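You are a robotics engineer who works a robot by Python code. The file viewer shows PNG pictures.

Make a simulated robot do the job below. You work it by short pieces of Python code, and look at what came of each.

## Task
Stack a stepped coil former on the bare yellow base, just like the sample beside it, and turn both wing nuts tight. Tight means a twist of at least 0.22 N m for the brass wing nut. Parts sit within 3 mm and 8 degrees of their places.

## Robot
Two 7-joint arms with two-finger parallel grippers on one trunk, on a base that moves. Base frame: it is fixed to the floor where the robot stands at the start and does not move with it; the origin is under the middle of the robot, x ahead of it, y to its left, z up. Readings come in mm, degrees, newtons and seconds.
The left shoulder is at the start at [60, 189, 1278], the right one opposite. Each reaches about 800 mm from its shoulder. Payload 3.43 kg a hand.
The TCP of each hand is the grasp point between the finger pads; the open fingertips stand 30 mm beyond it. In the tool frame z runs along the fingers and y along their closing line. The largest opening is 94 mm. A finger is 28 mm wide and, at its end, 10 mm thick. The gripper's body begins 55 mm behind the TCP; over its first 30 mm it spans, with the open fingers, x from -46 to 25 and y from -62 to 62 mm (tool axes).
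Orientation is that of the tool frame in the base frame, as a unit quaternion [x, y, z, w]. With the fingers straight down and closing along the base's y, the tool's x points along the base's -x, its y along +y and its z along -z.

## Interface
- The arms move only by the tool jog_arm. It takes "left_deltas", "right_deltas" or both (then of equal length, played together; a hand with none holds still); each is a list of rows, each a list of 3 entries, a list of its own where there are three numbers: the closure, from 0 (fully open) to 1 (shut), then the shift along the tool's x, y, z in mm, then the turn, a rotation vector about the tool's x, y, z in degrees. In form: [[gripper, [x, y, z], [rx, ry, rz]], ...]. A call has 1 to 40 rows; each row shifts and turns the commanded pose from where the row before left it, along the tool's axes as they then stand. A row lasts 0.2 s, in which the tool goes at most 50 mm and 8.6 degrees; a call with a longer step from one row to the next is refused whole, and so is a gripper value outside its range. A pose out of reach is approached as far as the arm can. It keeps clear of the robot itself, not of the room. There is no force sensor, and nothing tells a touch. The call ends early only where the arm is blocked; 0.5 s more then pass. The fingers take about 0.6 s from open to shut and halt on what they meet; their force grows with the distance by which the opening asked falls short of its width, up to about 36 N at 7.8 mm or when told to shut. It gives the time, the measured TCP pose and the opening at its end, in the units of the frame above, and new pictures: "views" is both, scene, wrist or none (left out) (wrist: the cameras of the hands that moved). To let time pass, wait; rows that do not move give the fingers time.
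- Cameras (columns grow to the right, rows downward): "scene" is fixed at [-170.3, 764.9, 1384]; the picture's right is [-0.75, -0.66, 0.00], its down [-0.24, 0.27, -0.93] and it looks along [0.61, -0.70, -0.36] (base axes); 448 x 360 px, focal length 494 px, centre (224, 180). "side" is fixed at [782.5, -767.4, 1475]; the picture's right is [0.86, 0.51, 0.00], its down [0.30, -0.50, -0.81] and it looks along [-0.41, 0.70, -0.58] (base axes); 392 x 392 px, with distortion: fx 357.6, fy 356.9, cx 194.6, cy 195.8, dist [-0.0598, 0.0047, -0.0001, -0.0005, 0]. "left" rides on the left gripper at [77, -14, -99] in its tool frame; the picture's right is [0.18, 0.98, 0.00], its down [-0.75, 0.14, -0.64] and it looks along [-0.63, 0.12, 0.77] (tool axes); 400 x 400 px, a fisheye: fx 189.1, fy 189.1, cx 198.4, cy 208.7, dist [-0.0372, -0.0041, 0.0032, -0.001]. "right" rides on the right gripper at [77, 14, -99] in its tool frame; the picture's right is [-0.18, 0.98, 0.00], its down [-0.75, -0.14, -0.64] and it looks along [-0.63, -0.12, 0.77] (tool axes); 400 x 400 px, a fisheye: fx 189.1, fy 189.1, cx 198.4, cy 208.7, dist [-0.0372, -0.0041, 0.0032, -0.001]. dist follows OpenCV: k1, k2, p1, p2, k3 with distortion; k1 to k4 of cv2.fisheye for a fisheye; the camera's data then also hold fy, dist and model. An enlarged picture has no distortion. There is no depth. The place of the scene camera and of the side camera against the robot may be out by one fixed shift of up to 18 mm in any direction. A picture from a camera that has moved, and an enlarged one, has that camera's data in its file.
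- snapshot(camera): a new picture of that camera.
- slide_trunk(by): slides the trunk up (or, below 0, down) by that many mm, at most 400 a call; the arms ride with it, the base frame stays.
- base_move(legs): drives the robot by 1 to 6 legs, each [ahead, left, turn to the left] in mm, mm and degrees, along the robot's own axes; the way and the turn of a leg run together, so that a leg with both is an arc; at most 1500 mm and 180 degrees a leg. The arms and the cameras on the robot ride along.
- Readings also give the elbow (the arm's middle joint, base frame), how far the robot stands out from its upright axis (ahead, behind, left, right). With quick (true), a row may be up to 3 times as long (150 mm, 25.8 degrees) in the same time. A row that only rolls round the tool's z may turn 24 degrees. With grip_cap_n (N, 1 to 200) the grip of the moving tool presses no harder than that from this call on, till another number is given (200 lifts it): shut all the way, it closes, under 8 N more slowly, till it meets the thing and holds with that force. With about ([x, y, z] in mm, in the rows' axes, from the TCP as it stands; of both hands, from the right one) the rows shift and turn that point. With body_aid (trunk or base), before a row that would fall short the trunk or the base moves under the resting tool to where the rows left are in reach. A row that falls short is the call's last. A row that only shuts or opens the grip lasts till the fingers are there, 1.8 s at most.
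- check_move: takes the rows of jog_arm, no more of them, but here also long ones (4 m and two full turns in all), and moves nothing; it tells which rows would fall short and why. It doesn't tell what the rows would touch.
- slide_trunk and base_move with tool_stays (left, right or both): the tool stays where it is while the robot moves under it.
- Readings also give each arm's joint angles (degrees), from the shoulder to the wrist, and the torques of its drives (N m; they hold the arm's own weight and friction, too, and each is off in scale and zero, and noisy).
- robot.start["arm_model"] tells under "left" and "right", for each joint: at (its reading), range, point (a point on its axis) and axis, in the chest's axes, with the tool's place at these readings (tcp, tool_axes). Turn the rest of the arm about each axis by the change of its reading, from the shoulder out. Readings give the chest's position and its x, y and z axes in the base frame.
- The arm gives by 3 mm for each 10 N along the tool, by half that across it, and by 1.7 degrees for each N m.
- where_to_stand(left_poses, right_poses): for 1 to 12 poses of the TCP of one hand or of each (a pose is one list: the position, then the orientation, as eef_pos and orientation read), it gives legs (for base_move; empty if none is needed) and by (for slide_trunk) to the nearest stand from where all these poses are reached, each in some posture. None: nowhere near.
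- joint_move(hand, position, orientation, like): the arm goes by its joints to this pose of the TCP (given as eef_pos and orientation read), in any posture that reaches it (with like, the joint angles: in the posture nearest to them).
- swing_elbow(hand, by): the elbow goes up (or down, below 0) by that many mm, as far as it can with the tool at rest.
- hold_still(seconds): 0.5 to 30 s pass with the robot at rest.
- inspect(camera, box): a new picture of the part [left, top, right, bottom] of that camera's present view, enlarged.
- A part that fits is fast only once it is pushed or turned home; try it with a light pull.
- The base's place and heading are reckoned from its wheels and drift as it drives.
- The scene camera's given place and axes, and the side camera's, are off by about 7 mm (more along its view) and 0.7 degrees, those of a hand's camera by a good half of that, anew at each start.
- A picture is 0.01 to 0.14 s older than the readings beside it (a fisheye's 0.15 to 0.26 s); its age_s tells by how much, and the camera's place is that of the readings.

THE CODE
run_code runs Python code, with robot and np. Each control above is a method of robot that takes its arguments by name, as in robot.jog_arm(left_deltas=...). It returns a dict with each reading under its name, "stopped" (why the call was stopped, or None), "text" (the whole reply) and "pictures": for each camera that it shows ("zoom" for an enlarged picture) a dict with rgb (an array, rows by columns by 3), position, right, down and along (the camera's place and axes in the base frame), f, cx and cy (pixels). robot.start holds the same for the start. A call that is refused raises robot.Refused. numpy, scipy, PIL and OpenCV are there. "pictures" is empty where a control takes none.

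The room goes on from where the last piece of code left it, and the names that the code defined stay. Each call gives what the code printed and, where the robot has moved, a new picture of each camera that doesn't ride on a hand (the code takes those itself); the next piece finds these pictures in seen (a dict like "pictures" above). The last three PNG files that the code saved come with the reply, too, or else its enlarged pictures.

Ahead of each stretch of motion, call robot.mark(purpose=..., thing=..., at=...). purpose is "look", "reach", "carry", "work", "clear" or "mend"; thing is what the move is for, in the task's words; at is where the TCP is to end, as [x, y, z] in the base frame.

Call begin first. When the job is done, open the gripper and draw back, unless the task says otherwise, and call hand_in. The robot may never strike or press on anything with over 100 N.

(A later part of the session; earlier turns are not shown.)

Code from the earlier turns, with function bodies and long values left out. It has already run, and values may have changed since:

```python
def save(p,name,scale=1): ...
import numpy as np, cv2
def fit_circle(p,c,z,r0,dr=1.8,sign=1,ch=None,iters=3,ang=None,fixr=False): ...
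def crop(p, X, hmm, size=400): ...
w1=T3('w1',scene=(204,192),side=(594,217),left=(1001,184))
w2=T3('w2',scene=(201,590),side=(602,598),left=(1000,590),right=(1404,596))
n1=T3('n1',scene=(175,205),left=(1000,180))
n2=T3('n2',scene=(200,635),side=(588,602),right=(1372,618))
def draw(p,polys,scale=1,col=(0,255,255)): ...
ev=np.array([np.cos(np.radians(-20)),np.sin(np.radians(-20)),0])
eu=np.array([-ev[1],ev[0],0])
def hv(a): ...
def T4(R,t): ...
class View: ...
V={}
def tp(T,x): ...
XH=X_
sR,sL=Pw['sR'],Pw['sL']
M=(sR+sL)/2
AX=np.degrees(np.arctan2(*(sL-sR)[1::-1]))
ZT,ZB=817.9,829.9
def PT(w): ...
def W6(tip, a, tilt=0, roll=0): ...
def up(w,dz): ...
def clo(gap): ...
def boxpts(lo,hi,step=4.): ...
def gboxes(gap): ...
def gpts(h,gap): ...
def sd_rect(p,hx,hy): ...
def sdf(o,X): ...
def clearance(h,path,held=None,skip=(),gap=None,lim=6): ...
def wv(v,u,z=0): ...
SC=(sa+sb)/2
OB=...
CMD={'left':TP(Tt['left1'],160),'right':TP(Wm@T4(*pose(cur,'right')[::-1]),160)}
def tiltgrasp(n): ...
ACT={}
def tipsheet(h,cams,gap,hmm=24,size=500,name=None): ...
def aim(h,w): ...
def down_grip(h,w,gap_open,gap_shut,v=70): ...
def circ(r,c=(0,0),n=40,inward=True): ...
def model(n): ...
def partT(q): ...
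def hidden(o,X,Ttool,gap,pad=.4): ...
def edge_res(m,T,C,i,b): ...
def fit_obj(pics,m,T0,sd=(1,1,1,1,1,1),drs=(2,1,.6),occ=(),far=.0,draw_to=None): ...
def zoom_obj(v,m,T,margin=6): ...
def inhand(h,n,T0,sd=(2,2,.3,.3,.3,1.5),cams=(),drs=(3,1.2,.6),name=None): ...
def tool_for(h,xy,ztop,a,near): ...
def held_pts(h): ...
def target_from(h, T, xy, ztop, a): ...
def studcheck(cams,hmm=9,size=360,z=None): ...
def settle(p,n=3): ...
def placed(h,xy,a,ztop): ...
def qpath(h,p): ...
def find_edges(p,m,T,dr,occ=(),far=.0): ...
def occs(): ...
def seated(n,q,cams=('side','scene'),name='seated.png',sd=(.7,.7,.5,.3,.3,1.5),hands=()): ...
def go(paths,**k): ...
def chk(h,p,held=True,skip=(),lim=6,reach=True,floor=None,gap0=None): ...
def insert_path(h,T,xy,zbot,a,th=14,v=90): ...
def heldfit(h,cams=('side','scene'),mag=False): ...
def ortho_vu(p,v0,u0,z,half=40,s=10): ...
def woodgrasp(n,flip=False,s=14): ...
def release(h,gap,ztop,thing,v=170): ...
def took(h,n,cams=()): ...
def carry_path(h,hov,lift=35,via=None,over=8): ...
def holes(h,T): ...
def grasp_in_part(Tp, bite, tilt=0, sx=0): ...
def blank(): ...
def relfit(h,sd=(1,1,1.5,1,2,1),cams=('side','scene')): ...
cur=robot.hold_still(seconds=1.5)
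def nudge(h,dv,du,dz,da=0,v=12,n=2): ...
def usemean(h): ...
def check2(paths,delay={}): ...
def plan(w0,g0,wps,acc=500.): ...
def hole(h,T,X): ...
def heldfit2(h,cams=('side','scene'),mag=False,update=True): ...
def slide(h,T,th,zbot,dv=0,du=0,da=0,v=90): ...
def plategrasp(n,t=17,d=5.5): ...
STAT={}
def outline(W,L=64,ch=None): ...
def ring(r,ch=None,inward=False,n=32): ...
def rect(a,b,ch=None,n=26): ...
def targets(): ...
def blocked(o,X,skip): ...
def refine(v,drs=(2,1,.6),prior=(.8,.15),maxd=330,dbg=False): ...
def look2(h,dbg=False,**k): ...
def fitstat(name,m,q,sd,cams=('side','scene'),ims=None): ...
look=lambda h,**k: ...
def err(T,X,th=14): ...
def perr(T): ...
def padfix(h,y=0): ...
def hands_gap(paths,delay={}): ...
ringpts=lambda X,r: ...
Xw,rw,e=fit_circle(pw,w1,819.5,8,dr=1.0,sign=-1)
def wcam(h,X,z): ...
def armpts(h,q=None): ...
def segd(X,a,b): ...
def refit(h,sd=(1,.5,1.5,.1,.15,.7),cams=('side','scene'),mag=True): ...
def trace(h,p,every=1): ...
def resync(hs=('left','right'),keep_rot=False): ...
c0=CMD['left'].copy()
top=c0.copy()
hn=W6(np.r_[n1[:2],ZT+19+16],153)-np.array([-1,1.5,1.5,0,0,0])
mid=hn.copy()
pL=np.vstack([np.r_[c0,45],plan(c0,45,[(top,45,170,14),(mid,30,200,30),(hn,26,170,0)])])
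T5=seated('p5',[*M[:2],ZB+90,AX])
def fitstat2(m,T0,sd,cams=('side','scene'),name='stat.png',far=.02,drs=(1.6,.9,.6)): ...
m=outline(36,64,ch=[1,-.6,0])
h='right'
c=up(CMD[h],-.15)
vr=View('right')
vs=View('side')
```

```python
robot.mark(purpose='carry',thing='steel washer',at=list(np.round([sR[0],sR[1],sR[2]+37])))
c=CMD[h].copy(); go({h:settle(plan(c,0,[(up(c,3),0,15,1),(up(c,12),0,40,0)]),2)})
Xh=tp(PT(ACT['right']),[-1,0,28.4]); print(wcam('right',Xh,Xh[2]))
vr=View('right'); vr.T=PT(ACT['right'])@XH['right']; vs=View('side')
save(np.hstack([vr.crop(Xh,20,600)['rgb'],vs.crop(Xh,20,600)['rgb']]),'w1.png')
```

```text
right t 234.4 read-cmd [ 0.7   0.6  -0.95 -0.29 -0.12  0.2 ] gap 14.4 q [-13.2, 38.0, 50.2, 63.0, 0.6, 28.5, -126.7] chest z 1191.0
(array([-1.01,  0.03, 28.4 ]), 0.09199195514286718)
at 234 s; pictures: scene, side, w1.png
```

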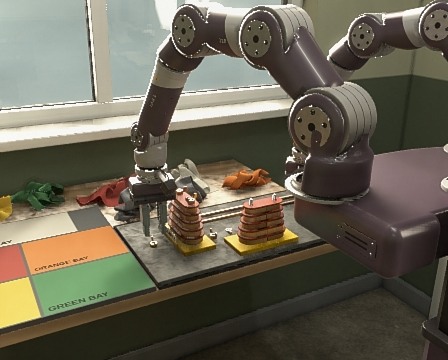

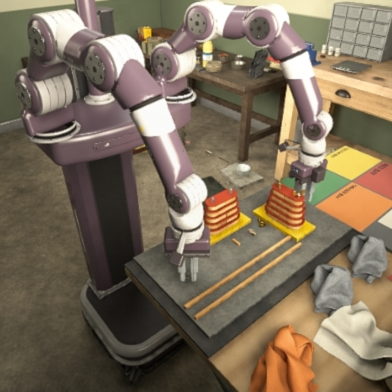

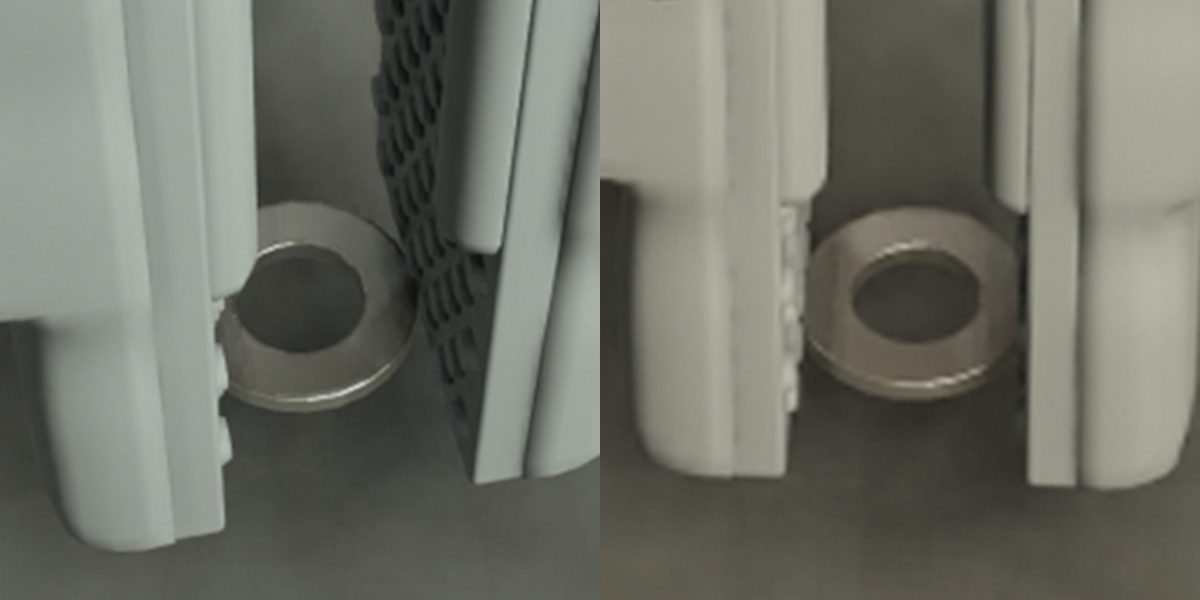

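```python
WA=np.array([-1.03,0,28.4])
w=W6(np.r_[sR[:2]+1.03*hv(300)[:2],sR[2]+6.5],300); tgt=w-np.array([-.8,0,-1,0,0,0])
c0=CMD[h].copy(); a=c0.copy(); a[2]=tgt[2]+10; a[:2]+=.15*(tgt-c0)[:2]; b=up(tgt,8)
p=plan(c0,0,[(a,0,180,50),(b,0,200,8),(tgt,0,60,0)])
chk(h,p,held=WA[None],lim=12); print(hands_gap({h:p}))
go({h:settle(p,3)}); look(h,dbg=True)
def wshow(h,X,hm=16,cams=('side','scene'),name='w.png'):
    Tt=PT(ACT[h]); Wc=tp(Tt,WA); d=Wc-X; print('washer bottom - stud v,u,z',np.array([d@ev,d@eu,d[2]-1.6]),'tool x,y',d@Tt[:3,0],d@Tt[:3,1])
    cc=(Wc+X)/2; ims=[]
    for v in [V[h]]+[View(c) for c in cams]:
        q=v.crop(cc,hm,500); q['rgb']=draw(q,[ringpts(X,2.95)],col=(0,255,0)); ims.append(draw(q,[ringpts(Wc,8),ringpts(Wc,4.35)]))
    save(np.hstack(ims),name)
wshow(h,sR)
```

```text
Traceback (most recent call last):
  File "code145", line 5, in <module>
    chk(h,p,held=WA[None],lim=12); print(hands_gap({h:p}))
    ~~~^^^^^^^^^^^^^^^^^^^^^^^^^^
ValueError: The truth value of an array with more than one element is ambiguous. Use a.any() or a.all()
at 234 s; pictures: none, as the robot has not moved
```

```python
chk(h,p,held=False,lim=12,gap0=15) if False else print(clearance(h,np.vstack([np.r_[CMD[h],0],p]),WA[None],(),15,12)); check2({h:p},{}); print(hands_gap({h:p}))
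go({h:settle(p,3)}); look(h,dbg=True)
def wshow(h,X,hm=16,cams=('side','scene'),name='w.png'):
    Tt=PT(ACT[h]); Wc=tp(Tt,WA); d=Wc-X; print('washer bottom - stud v,u,z',np.array([d@ev,d@eu,d[2]-1.6]),'tool x,y',d@Tt[:3,0],d@Tt[:3,1])
    cc=(Wc+X)/2; ims=[]
    for v in [V[h]]+[View(c) for c in cams]:
        q=v.crop(cc,hm,500); q['rgb']=draw(q,[ringpts(X,2.95)],col=(0,255,0)); ims.append(draw(q,[ringpts(Wc,8),ringpts(Wc,4.35)]))
    save(np.hstack(ims),name)
wshow(h,sR)
```

```text
{'sR': (8.0, 10.0), 'held-sR': (9.1, 10.0)}
[312, 310, 306, 304, 293, 270, 242, 211, 187, 178, 177]
right t 237.1 read-cmd [ 1.37  1.84 -1.96 -0.29  0.16 -0.04] gap 14.4 q [-38.8, 20.0, 47.6, 75.0, -0.4, 37.1, -100.4] chest z 1192.3
right refined [ 0.29  0.13 -0.19  0.09 -0.01  0.1 ] base:11/0.09 sR:18/0.04 top:12/0.11 stop:10/0.08
right actual [ 438.27 -108.92  969.58  299.69    0.21   -0.08] act-cmd [ 1.7   0.74 -0.67 -0.31  0.21 -0.08] holes 0
washer bottom - stud v,u,z [2.15 1.46 6.82] tool x,y 0.7290229022725582 -2.493215040088316
at 237 s; pictures: scene, side, refine.png, w.png
```

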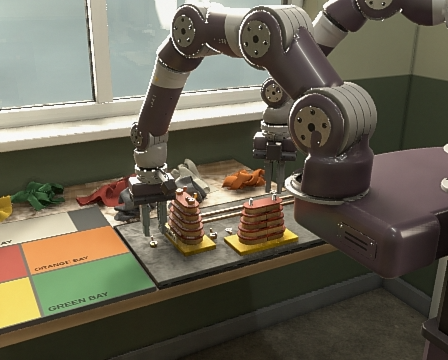

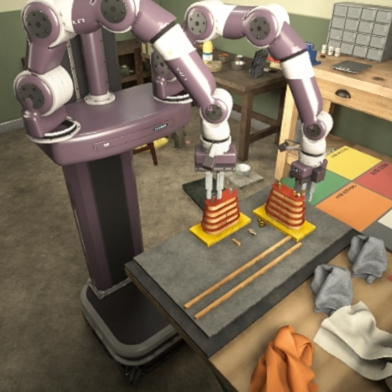

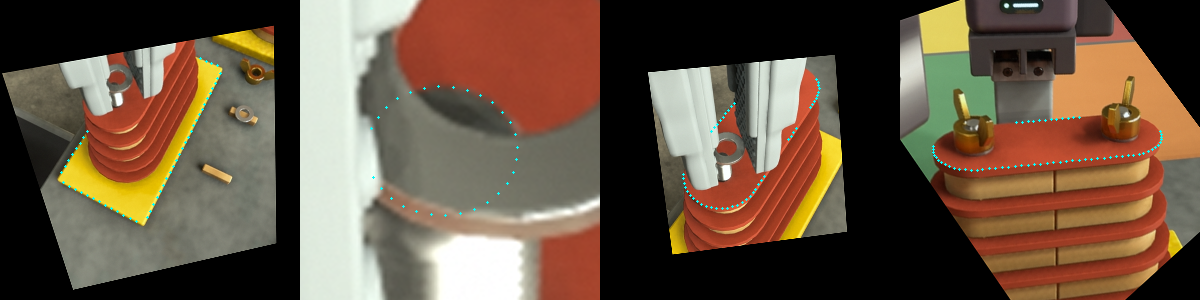

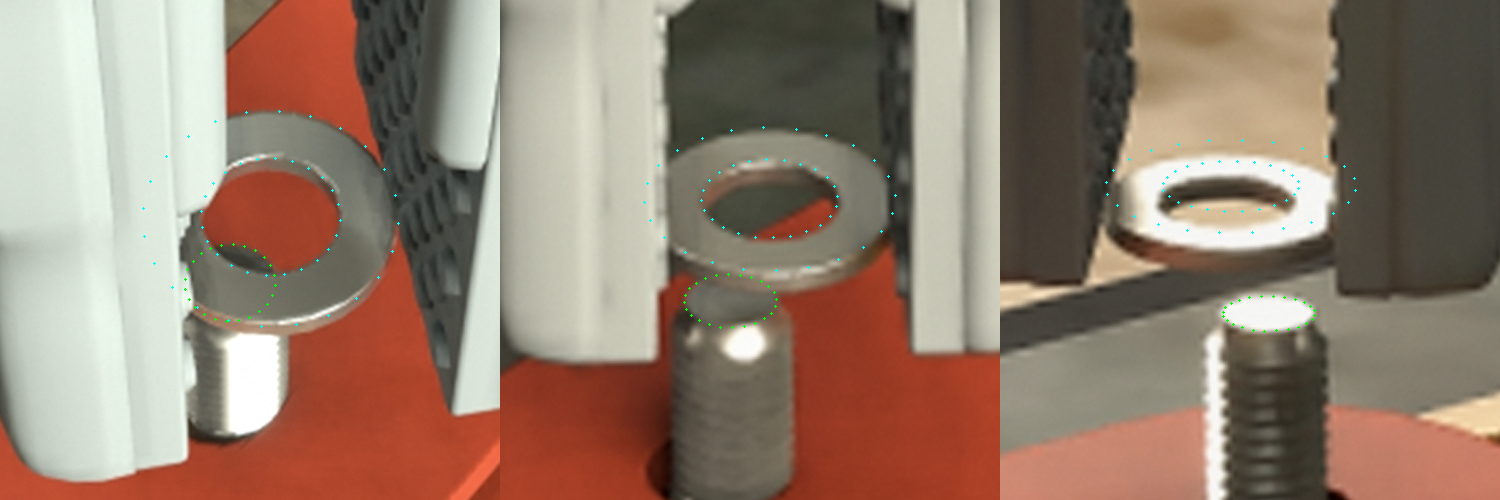

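```python
def wmodel():
    Xo,No=circ(8.0,n=36); Xi,Ni=circ(4.35,n=28,inward=True)
    return dict(X=np.c_[np.vstack([Xo,Xi]),np.zeros(64)],N=np.c_[np.vstack([No,Ni]),np.zeros(64)],K=np.r_[np.zeros(36,int),np.ones(28,int)],ch=None)
def wfit(h,X,cams=('side','scene'),hand=False,X0=None,name='w.png',sd=(1,1,1,3,3,.01)):
    Tt=PT(ACT[h]); Wc=tp(Tt,WA) if X0 is None else X0; T0=T4(np.eye(3),Wc); m=wmodel(); vs=([V[h]] if hand else [])+[View(c) for c in cams]
    pics=[v.zoom(Wc,max(12,20/np.linalg.norm(Wc-v.T[:3,3])*v.raw['f'])) for v in vs]
    T,x,e,sg=fit_obj(pics,m,T0,sd,(1.1,.7,.5),occ=occs(),far=.15); d=T[:3,3]-X
    print('fit shift',x,e,'\n washer bottom - stud v,u,z',np.array([d@ev,d@eu,d[2]-1.6]),'tool x,y',np.array([d@Tt[:3,0],d@Tt[:3,1]])); ims=[]
    for p in pics:
        q=crop(p,(Wc+X)/2 if abs(d[2])<12 else Wc,15,500); q['rgb']=draw(q,[ringpts(X,2.95)],col=(0,255,0)); ims.append(draw(q,[tp(T,m['X'])]))
    save(np.hstack(ims),name); return d
d=wfit(h,sR)
nudge(h,-.6*d@ev,-.6*d@eu,-(d[2]-1.6-2.0),n=3); look(h); d=wfit(h,sR)
```

```text
fit shift [ 0.4  -0.57  0.12  0.24 -1.3   0.  ] [(41, 0.11), (15, 0.05)] 
 washer bottom - stud v,u,z [2.73 1.06 6.94] tool x,y [ 1.42 -2.56]
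right t 238.4 read-cmd [ 2.33  1.28  0.39 -0.29  0.16 -0.04] gap 14.4 q [-38.9, 20.1, 48.0, 75.3, -0.3, 36.4, -100.3] chest z 1192.3
right refined [ 0.56 -0.12 -0.05  0.05  0.02  0.07] base:11/0.04 sR:18/0.04 top:11/0.04 stop:11/0.06
right actual [ 436.15 -109.2   965.69  299.74    0.16   -0.07] act-cmd [ 1.34  0.5   0.38 -0.26  0.16 -0.07] holes 0
fit shift [ 0.5  -0.39  0.05  0.46 -0.37 -0.  ] [(39, 0.08), (18, 0.05)] 
 washer bottom - stud v,u,z [0.85 0.29 2.98] tool x,y [ 0.48 -0.76]
at 238 s; pictures: scene, side, w.png
```

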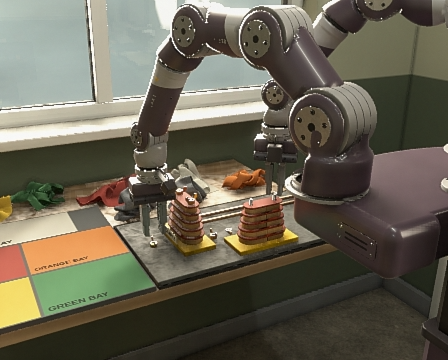

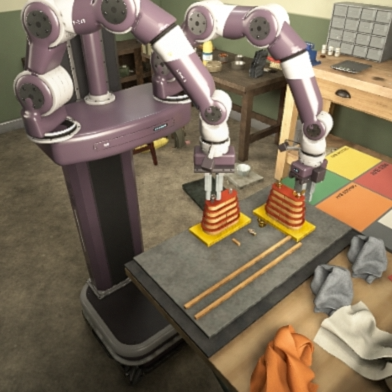

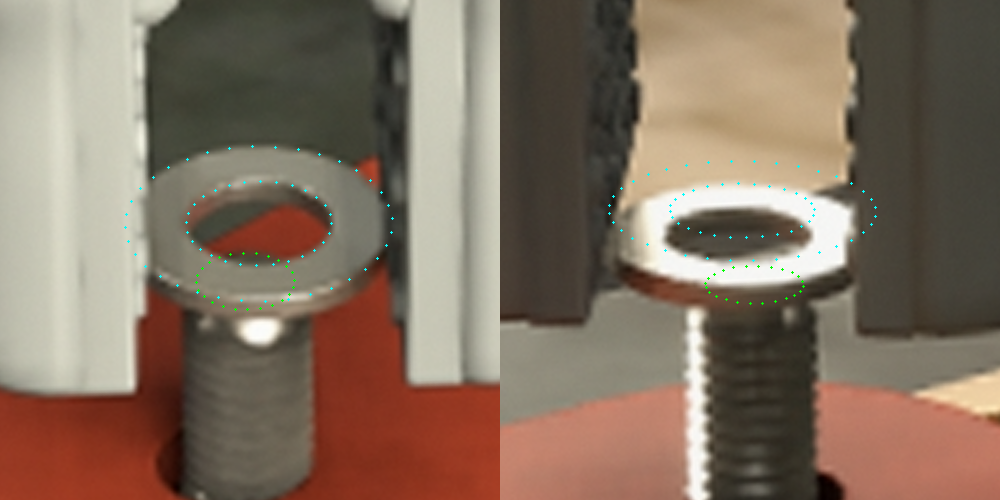

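```python
nudge(h,0.05,-.9,-1.1,n=3); look(h)
Tt=PT(ACT[h]); d=wfit(h,sR,X0=tp(Tt,WA)-.5*Tt[:3,0]+[0,0,-.9]); print('hand',(tp(Tt,WA)-sR)@np.c_[ev,eu,[0,0,1]]-[0,0,1.6])
```

```text
right t 239.5 read-cmd [ 1.49  1.04 -0.81 -0.29  0.16 -0.04] gap 14.4 q [-38.7, 20.2, 48.2, 75.3, -0.3, 36.1, -100.4] chest z 1192.3
right refined [-0.1   0.4   0.2  -0.01  0.    0.03] base:11/0.05 sR:30/0.04 top:12/0.05 stop:11/0.07
right actual [ 435.85 -110.18  964.42  299.71    0.17   -0.04] act-cmd [ 1.3   0.39  0.21 -0.29  0.17 -0.04] holes 0
fit shift [ 0.19  0.3  -0.07  0.18 -0.45 -0.  ] [(38, 0.06), (40, 0.02)] 
 washer bottom - stud v,u,z [0.   0.15 0.68] tool x,y [-0.09 -0.11]
hand [ 0.31 -0.52  1.66]
at 240 s; pictures: scene, side, w.png
```

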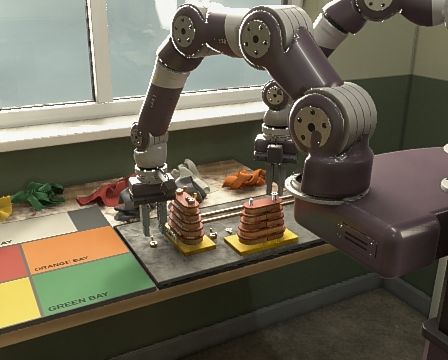

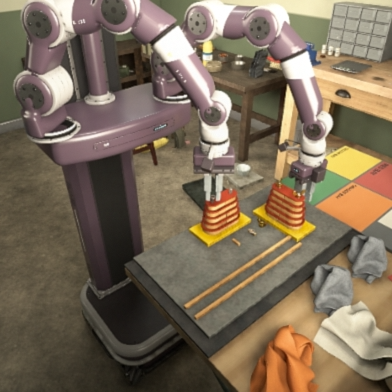

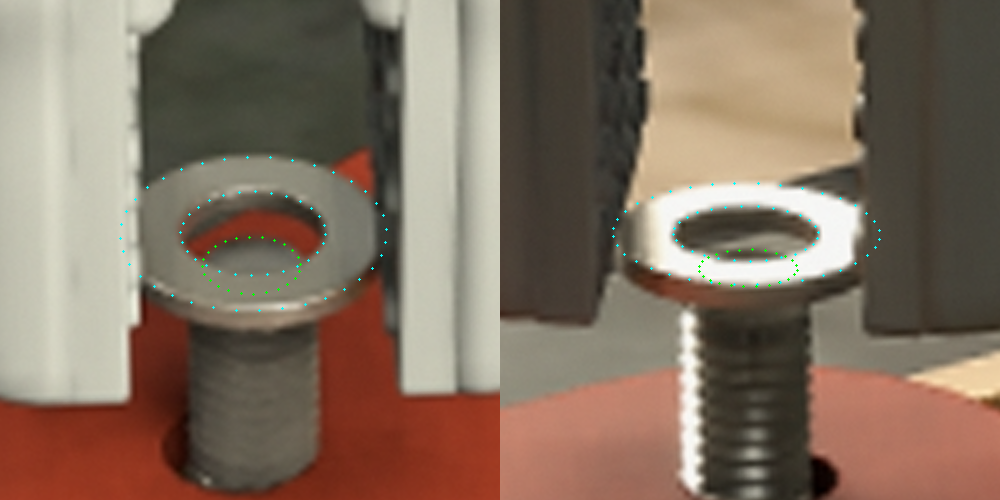

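```python
c=CMD[h].copy(); go({h:settle(plan(c,0,[(up(c,-4),0,10,1),(up(c,-13.2),0,18,0)]),2)}); look(h)
Tt=PT(ACT[h]); d=wfit(h,np.r_[sR[:2],919.2],X0=tp(Tt,WA)-.5*Tt[:3,0]+[0,0,-.9])
```

```text
right t 241.5 read-cmd [ 2.3   0.04 -1.71 -0.29  0.2   0.12] gap 14.4 q [-38.6, 21.8, 48.9, 74.7, -0.3, 34.3, -100.6] chest z 1192.3
right refined [ 0.76  0.79  0.03 -0.02  0.03  0.13] base:11/0.05 sR:23/0.07 top:9/0.06 stop:8/0.08
right actual [ 435.85 -111.33  950.58  299.75    0.16    0.  ] act-cmd [ 1.3  -0.77 -0.44 -0.25  0.16  0.  ] holes 0
fit shift [-0.14  0.78  0.35  1.89  0.08 -0.  ] [(30, 0.07), (30, 0.06)] 
 washer bottom - stud v,u,z [-0.06 -0.59  0.82] tool x,y [0.34 0.49]
at 242 s; pictures: scene, side, w.png
```

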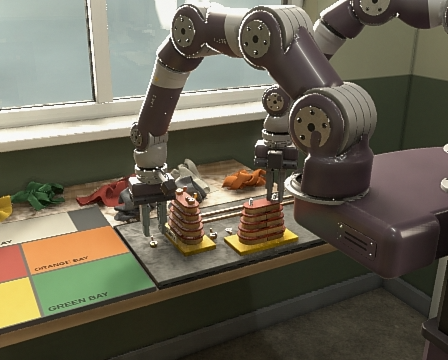

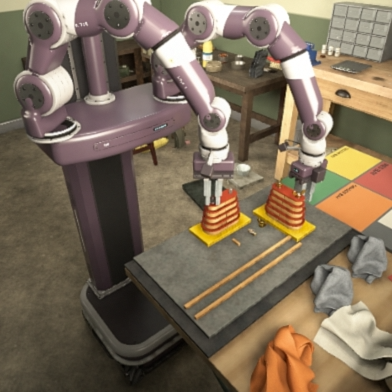

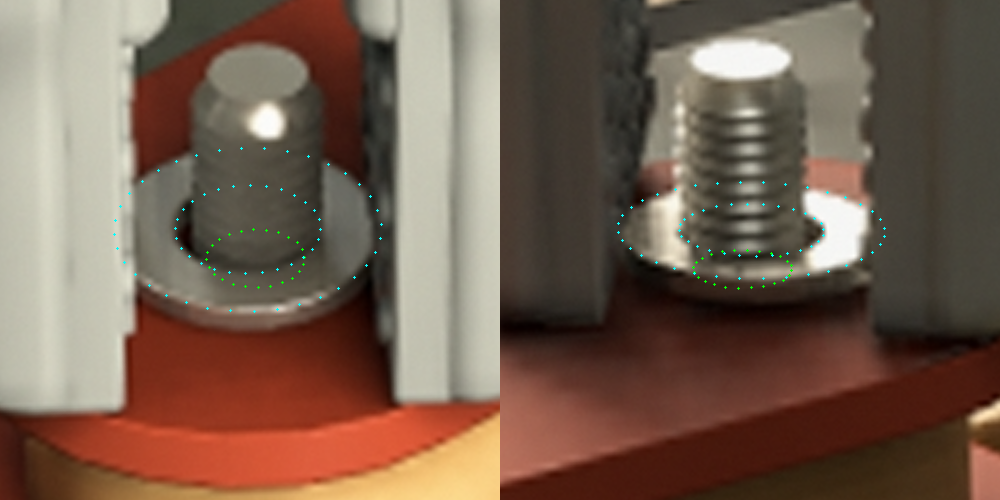

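```python
c0=CMD[h].copy(); top=c0.copy(); top[2]=980
hw=W6(np.r_[w2[:2],827.45+13],340)-np.array([0,0,-1,0,0,0]); mid=hw.copy(); mid[2]=980; mid[3]=337
p=np.vstack([np.r_[c0,24],np.r_[c0,24],plan(c0,24,[(top,24,120,10),(mid,25,200,25),(hw,25,170,0)])])
trace(h,p,4); c=chk(h,p,held=False,lim=14); print(hands_gap({h:p}))
print(clearance(h,[np.r_[W6(np.r_[w2[:2],z],340),25] for z in (840,823.5)],lim=20))
assert all(v[0]>4 for k,v in c.items() if k not in('p5',))
robot.mark(purpose='reach',thing='second steel washer',at=list(np.round(hw[:3]-[0,0,16])))
go({h:settle(p,3)}); look(h,dbg=True)
vs=View('side'); vc=View('scene')
save(np.hstack([V[h].crop(w2,22,500)['rgb'],vs.crop(np.r_[sR[:2],924],16,500)['rgb'],vc.crop(np.r_[sR[:2],924],16,500)['rgb']]),'w.png')
```

```text
0 [951. 300.   0.] [ -38.   22.   49.   75.    0.   34. -101.]
4 [980. 304.   0.] [ -39.   21.   46.   74.    0.   39. -105.]
8 [980. 332.   0.] [ -40.   40.   34.   54.    0.   52. -132.]
12 [881. 340.   0.] [ -40.   57.   32.   45.    0.   46. -139.]
13 [871. 340.   0.] [ -40.   58.   32.   44.    0.   46. -140.]
right 14 rows; near: {'sR': (7.2, 0.0), 'E': (10.0, 2.0), 'F': (4.6, 0.0), 'p5': (0.6, 0.0)}
[179, 179, 179, 179, 178, 170, 155, 138, 121, 108, 97, 91, 90, 89, 89]
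{'n2': (13.9, 1.0), 'w2': (4.5, 0.75), 'st2': (10.0, 1.0), 'p5': (10.7, 0.75), 'tray': (5.6, 1.0), 'E': (14.7, 1.0), 'p4': (13.9, 1.0), 'H': (19.5, 1.0)}
right t 245.3 read-cmd [ 0.76  0.01  0.15 -0.51 -0.06  0.34] gap 24.5 q [-40.2, 59.7, 28.4, 47.2, 0.2, 44.5, -139.0] chest z 1193.9
right refined [-0.   -0.28  0.39  0.02  0.01  0.04] base:10/0.25 stop:4/0.05
right actual [534.09 -61.29 871.17 339.48  -0.1    0.24] act-cmd [ 1.69 -0.63 -0.28 -0.52 -0.1   0.24] holes 0
at 245 s; pictures: scene, side, refine.png, w.png
```

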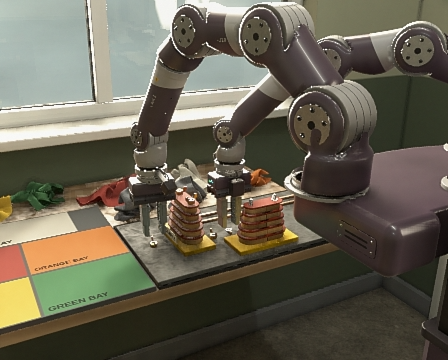

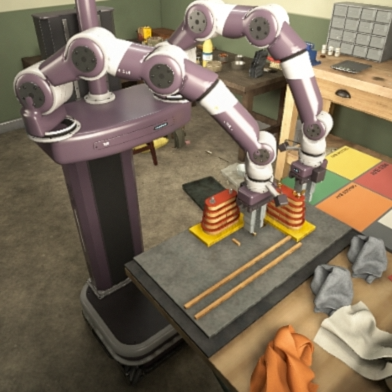

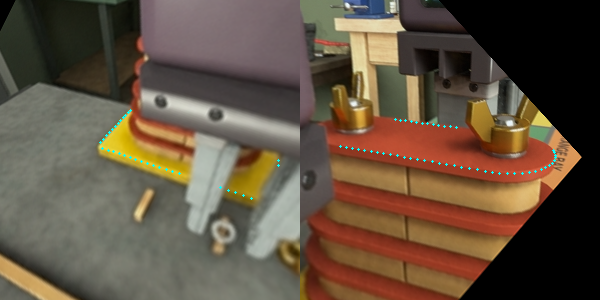

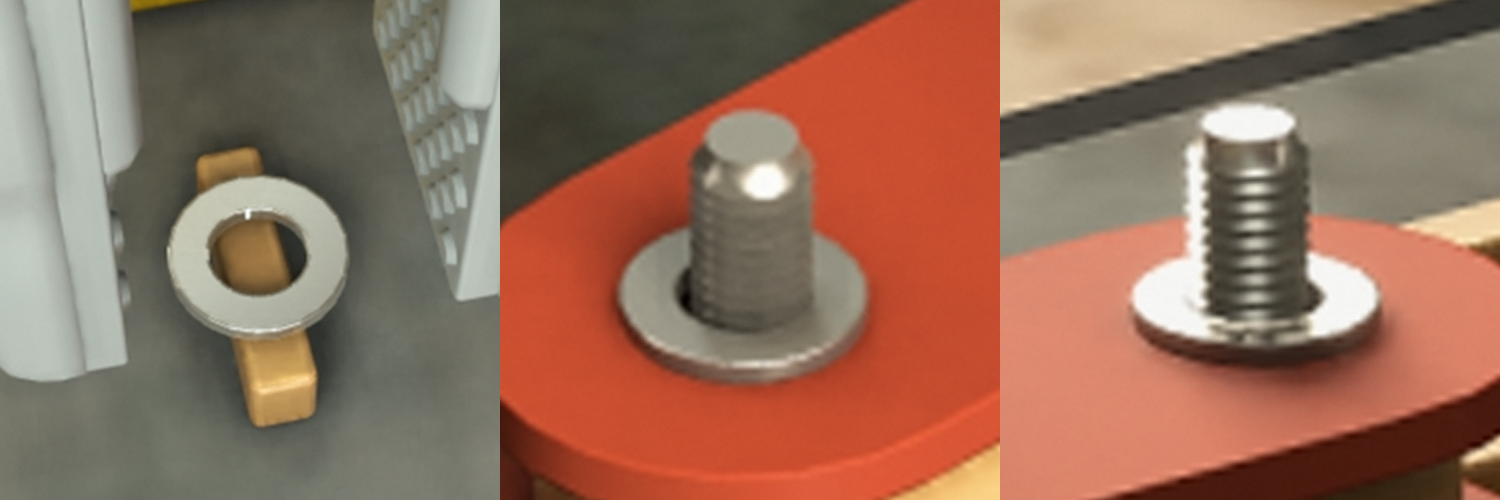

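```python
pw=V[h].zoom(w2,16); Xw,rw,e=fit_circle(pw,w2,827.45,8,dr=1.4,sign=-1); print(Xw,rw,e)
g=W6(np.r_[Xw[:2],823.9],ACT[h][3],*ACT[h][4:]); d=ACT[h]-g; print(d[:3]@ev,d[:3]@eu,d[2])
c=aim(h,g); c[:2]=CMD[h][:2]+.75*(c-CMD[h])[:2]
go({h:settle(plan(CMD[h],25,[(up(c,8),24,40,3),(c,23,25,0)]),3)}); look(h)
print(wcam(h,Xw,827.45))
vs=View('side'); vc=View('scene')
save(np.hstack([V[h].crop(w2,22,500)['rgb'],vs.crop(w2,22,500)['rgb'],vc.crop(w2,22,500)['rgb']]),'w.png')
```

```text
[533.08 -60.21 827.45] 7.901599726872667 0.05812129152630785
1.2648657634677913 -0.54393069830289 17.27257025168842
right t 247.1 read-cmd [ 1.31  0.3  -0.58 -0.29  0.19 -0.43] gap 24.6 q [-40.6, 62.6, 28.0, 45.6, -0.5, 43.8, -138.4] chest z 1193.9
right refined [-0.21 -0.21  0.32  0.04 -0.05  0.01] base:10/0.20 stop:9/0.06
right actual [533.14 -59.62 854.18 339.7    0.18  -0.33] act-cmd [ 1.5   0.34  0.   -0.3   0.18 -0.33] holes 0
(array([-0.35,  0.57, 28.4 ]), 0.07447000329833964)
at 247 s; pictures: scene, side, w.png
```

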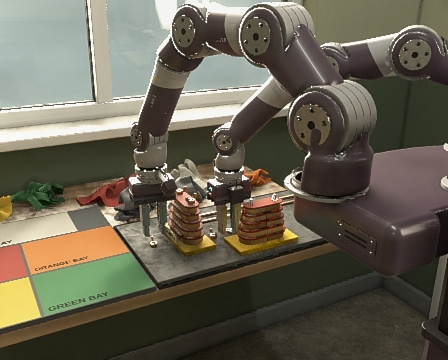

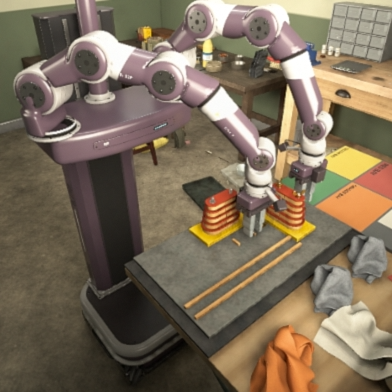

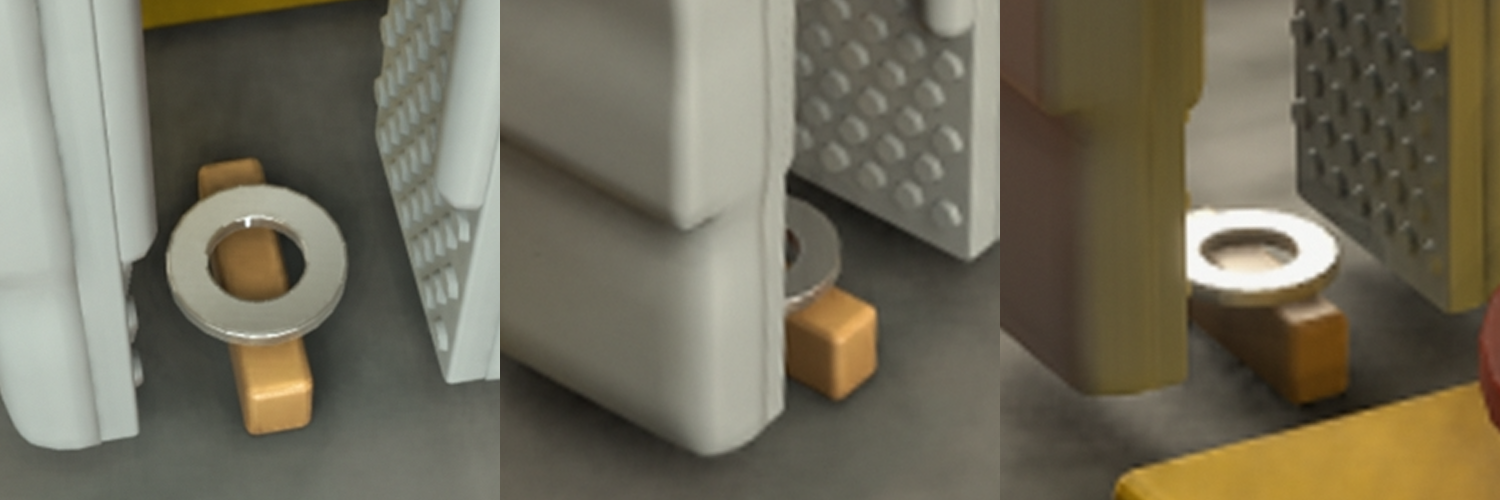

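```python
c=CMD[h].copy(); go({h:np.array([np.r_[c,0],np.r_[c,0],np.r_[c,0]])},grip_cap_n=6)
print(wcam(h,Xw,827.45))
vr=View(h); vr.T=PT(ACT[h])@XH[h]; vs=View('side'); vc=View('scene')
save(np.hstack([vr.crop(w2,22,500)['rgb'],vs.crop(w2,22,500)['rgb'],vc.crop(w2,22,500)['rgb']]),'w.png')
```

```text
right t 248.7 read-cmd [ 0.71 -0.9  -1.18 -0.29  0.06 -0.34] gap 15.4 q [-40.6, 62.4, 28.1, 45.8, -0.4, 43.7, -138.5] chest z 1193.9
(array([-0.47, -0.12, 28.4 ]), 0.050494779746188545)
at 249 s; pictures: scene, side, w.png
```

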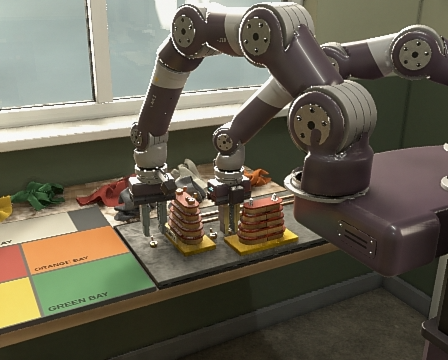

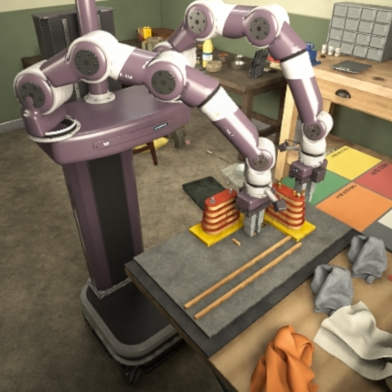

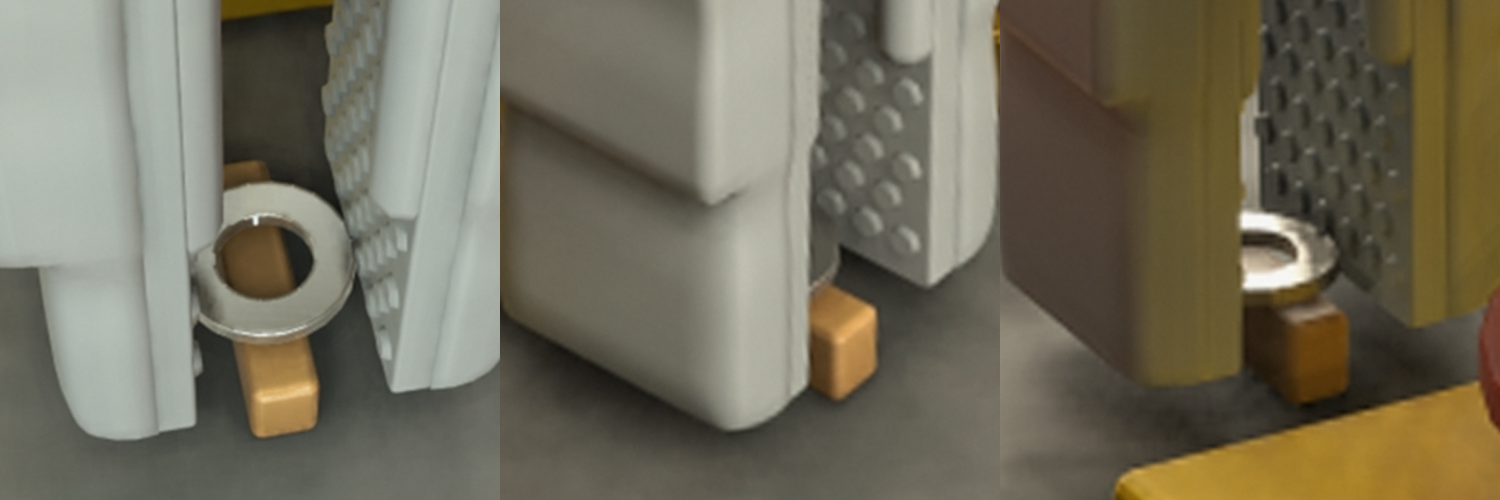

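```python
WA=np.array([.8,.1,26.3]); OB.pop('w2')
w=W6(np.r_[sL[:2]-.8*hv(300)[:2],sL[2]+4.5],300); tgt=w-np.array([1.0,0,-.7,0,0,0])
c0=CMD[h].copy(); a=c0.copy(); a[2]=tgt[2]+12; a[3]-=8; b=up(tgt,10)
p=plan(c0,0,[(up(c0,8),0,40,3),(a,0,170,28),(b,0,200,8),(tgt,0,50,0)])
c=clearance(h,np.vstack([np.r_[CMD[h],0],p]),WA[None],(),16,12); print(c); check2({h:p},{}); print(hands_gap({h:p}))
assert all(v[0]>3 for k,v in c.items() if 'st2' not in k)
robot.mark(purpose='carry',thing='second steel washer',at=list(np.round(w[:3])))
go({h:settle(p,3)}); look(h); wshow(h,sL)
```

```text
{'tray': (6.3, 0.0), 'st2': (5.1, 0.25), 'p5': (9.8, 1.0), 'held-tray': (10.0, 0.0), 'held-st2': (2.0, 0.0), 'sL': (6.1, 12.0), 'held-sL': (8.9, 12.0)}
[89, 89, 89, 90, 91, 95, 98, 100, 104, 110, 116, 118, 118]
right t 251.8 read-cmd [ 0.56  0.23 -0.26 -0.45 -0.14 -0.21] gap 15.4 q [-45.2, 31.4, 37.3, 70.5, 0.1, 40.9, -94.2] chest z 1193.9
right refined [-0.44 -0.64 -0.27  0.06 -0.08  0.07] base:23/0.04 sR:32/0.04 sL:17/0.05 top:34/0.06 stop:10/0.07
right actual [456.36 -49.07 967.64 299.52  -0.08  -0.19] act-cmd [ 0.51 -1.1  -0.32 -0.48 -0.08 -0.19] holes 0
washer bottom - stud v,u,z [-0.24 -1.32  6.98] tool x,y 0.6643524390558482 1.1849712071500031
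at 252 s; pictures: scene, side, w.png
```

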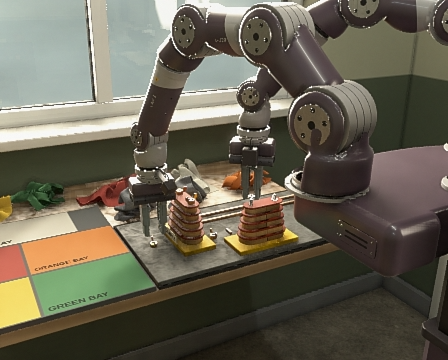

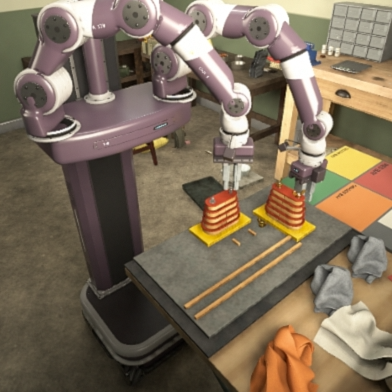

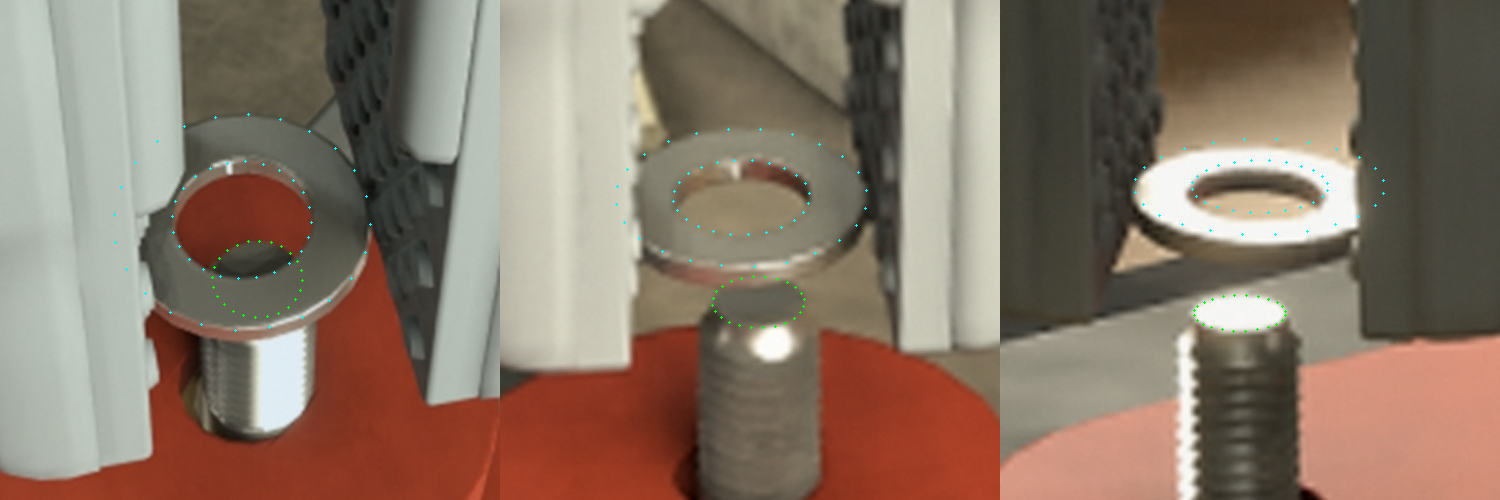

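```python
nudge(h,.55,.85,-5.2,n=3); look(h)
Tt=PT(ACT[h]); d=wfit(h,sL,X0=tp(Tt,WA)-.45*Tt[:3,0]+[0,0,-.5]); print('hand',(tp(Tt,WA)-sL)@np.c_[ev,eu,[0,0,1]]-[0,0,1.6])
```

```text
right t 253.1 read-cmd [ 1.25 -0.77  0.54 -0.45 -0.14 -0.21] gap 15.4 q [-45.2, 32.2, 37.2, 70.0, 0.1, 40.7, -94.2] chest z 1193.9
right refined [ 0.23 -0.13  0.61  0.04 -0.06  0.09] base:23/0.04 sR:30/0.04 sL:25/0.07 top:33/0.06 stop:10/0.06
right actual [457.6  -48.31 963.45 299.55  -0.08  -0.19] act-cmd [ 0.95 -0.94  0.69 -0.45 -0.08 -0.19] holes 0
fit shift [ 0.23  0.16  0.12  1.5  -1.44 -0.  ] [(34, 0.12), (42, 0.03)] 
 washer bottom - stud v,u,z [0.48 0.34 2.41] tool x,y [ 0.14 -0.56]
hand [ 0.66 -0.18  2.79]
at 253 s; pictures: scene, side, w.png
```

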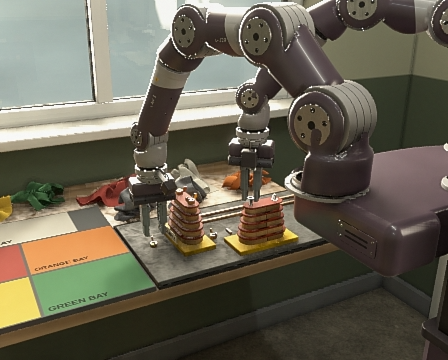

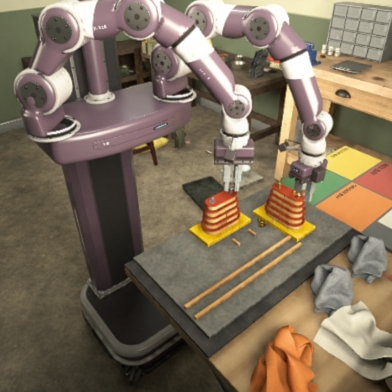

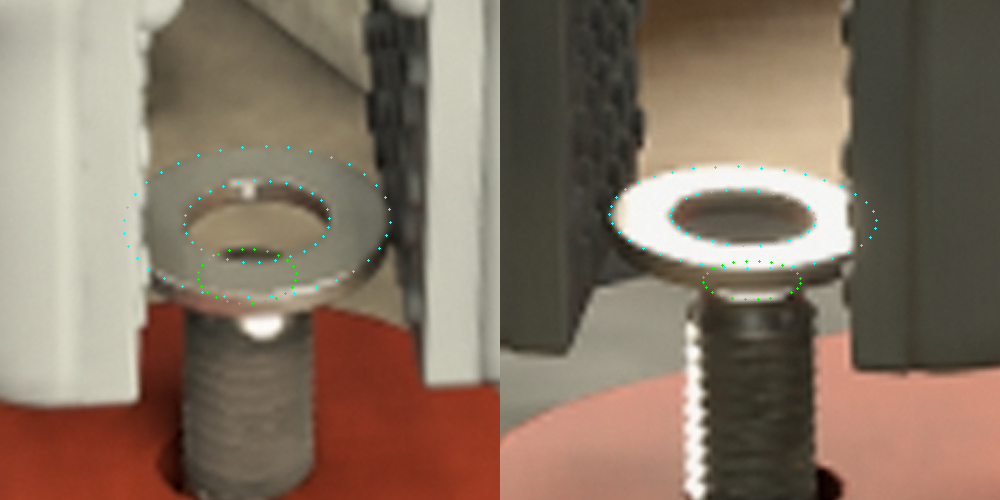

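```python
c=CMD[h].copy(); c[:3]+=-.35*ev-.2*eu; go({h:settle(plan(CMD[h],0,[(up(c,-1.5),0,10,.5),(up(c,-6),0,10,1),(up(c,-12.7),0,18,0)]),2)}); look(h)
Tt=PT(ACT[h]); d=wfit(h,np.r_[sL[:2],919.2],X0=tp(Tt,WA)-.3*Tt[:3,0]+[0,0,-.5])
```

```text
right t 254.8 read-cmd [ 1.25 -0.01 -0.56 -0.45 -0.14 -0.21] gap 15.4 q [-45.2, 33.7, 37.8, 69.4, 0.1, 39.2, -94.1] chest z 1193.9
right refined [0.61 0.21 0.18 0.05 0.01 0.04] base:21/0.04 sR:32/0.02 sL:24/0.04 top:32/0.05 stop:9/0.06
right actual [456.75 -48.03 950.4  299.54  -0.13  -0.21] act-cmd [ 0.49 -0.59  0.34 -0.46 -0.13 -0.21] holes 0
fit shift [ 0.06  0.26  0.04  1.9  -0.89  0.  ] [(27, 0.07), (27, 0.05)] 
 washer bottom - stud v,u,z [-0.51  0.26  2.84] tool x,y [-0.57  0.15]
at 255 s; pictures: scene, side, w.png
```

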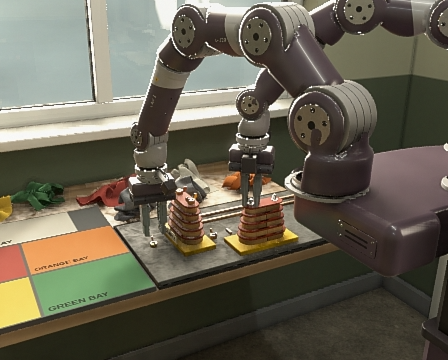

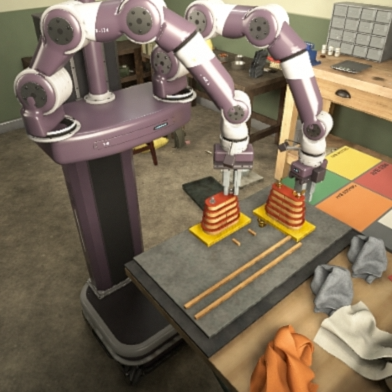

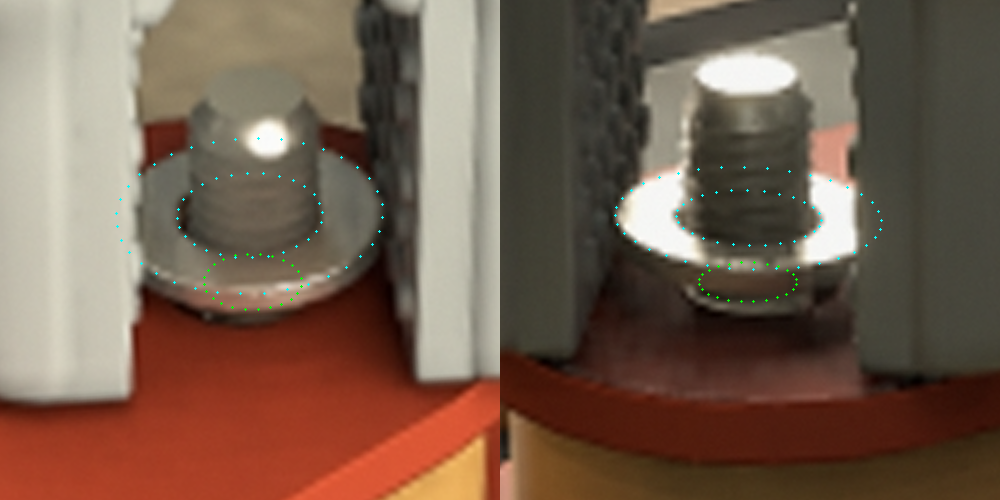

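```python
look('left')
vs=View('side'); vc=View('scene'); Xn=np.r_[n1[:2],ZT+9]; Xn2=np.r_[n2[:2],ZT+9]
snb=np.array([618.42,19.76,931]); sna=np.array([557.73,41.6,931])
save(np.vstack([np.hstack([V['left'].crop(Xn,24,500)['rgb'],vc.crop(Xn,24,500)['rgb'],vs.crop(Xn2,24,500)['rgb']]),np.hstack([vs.crop(snb,24,500)['rgb'],vc.crop(snb,24,500)['rgb'],vc.crop(sna,24,500)['rgb']])]),'nut.png')
OB['s4']=OB['s4'][:5]+(920.9,)
for r in (5,7,9):
    g=W6(np.r_[n2[:2],ZT+12.5],340,0,r); print(r,clearance('right',[np.r_[up(g,z),20] for z in (120,0)],lim=12))
```

```text
left refined [-0.24  0.2  -0.29 -0.02 -0.03 -0.01] stop:6/0.09
left actual [614.41 104.84 883.07 152.76  -0.04   0.24] act-cmd [-2.91 -0.9   1.67 -0.24 -0.04  0.24] holes 0
5 {'sna': (2.7, 1.0), 'tray': (10.8, 1.0), 'sbase': (2.2, 1.0), 'n2': (1.0, 1.0), 's0': (10.1, 1.0), 's1': (10.7, 1.0), 's4': (2.1, 1.0)}
7 {'sna': (5.7, 1.0), 'tray': (10.1, 1.0), 'sbase': (2.9, 1.0), 'n2': (0.8, 1.0), 's0': (10.2, 1.0), 's1': (11.9, 1.0), 's4': (5.2, 1.0)}
9 {'tray': (9.4, 1.0), 'sbase': (3.6, 1.0), 'sna': (8.9, 1.0), 'n2': (0.6, 1.0), 's0': (10.3, 1.0), 's4': (8.4, 1.0)}
at 255 s; pictures: nut.png
```

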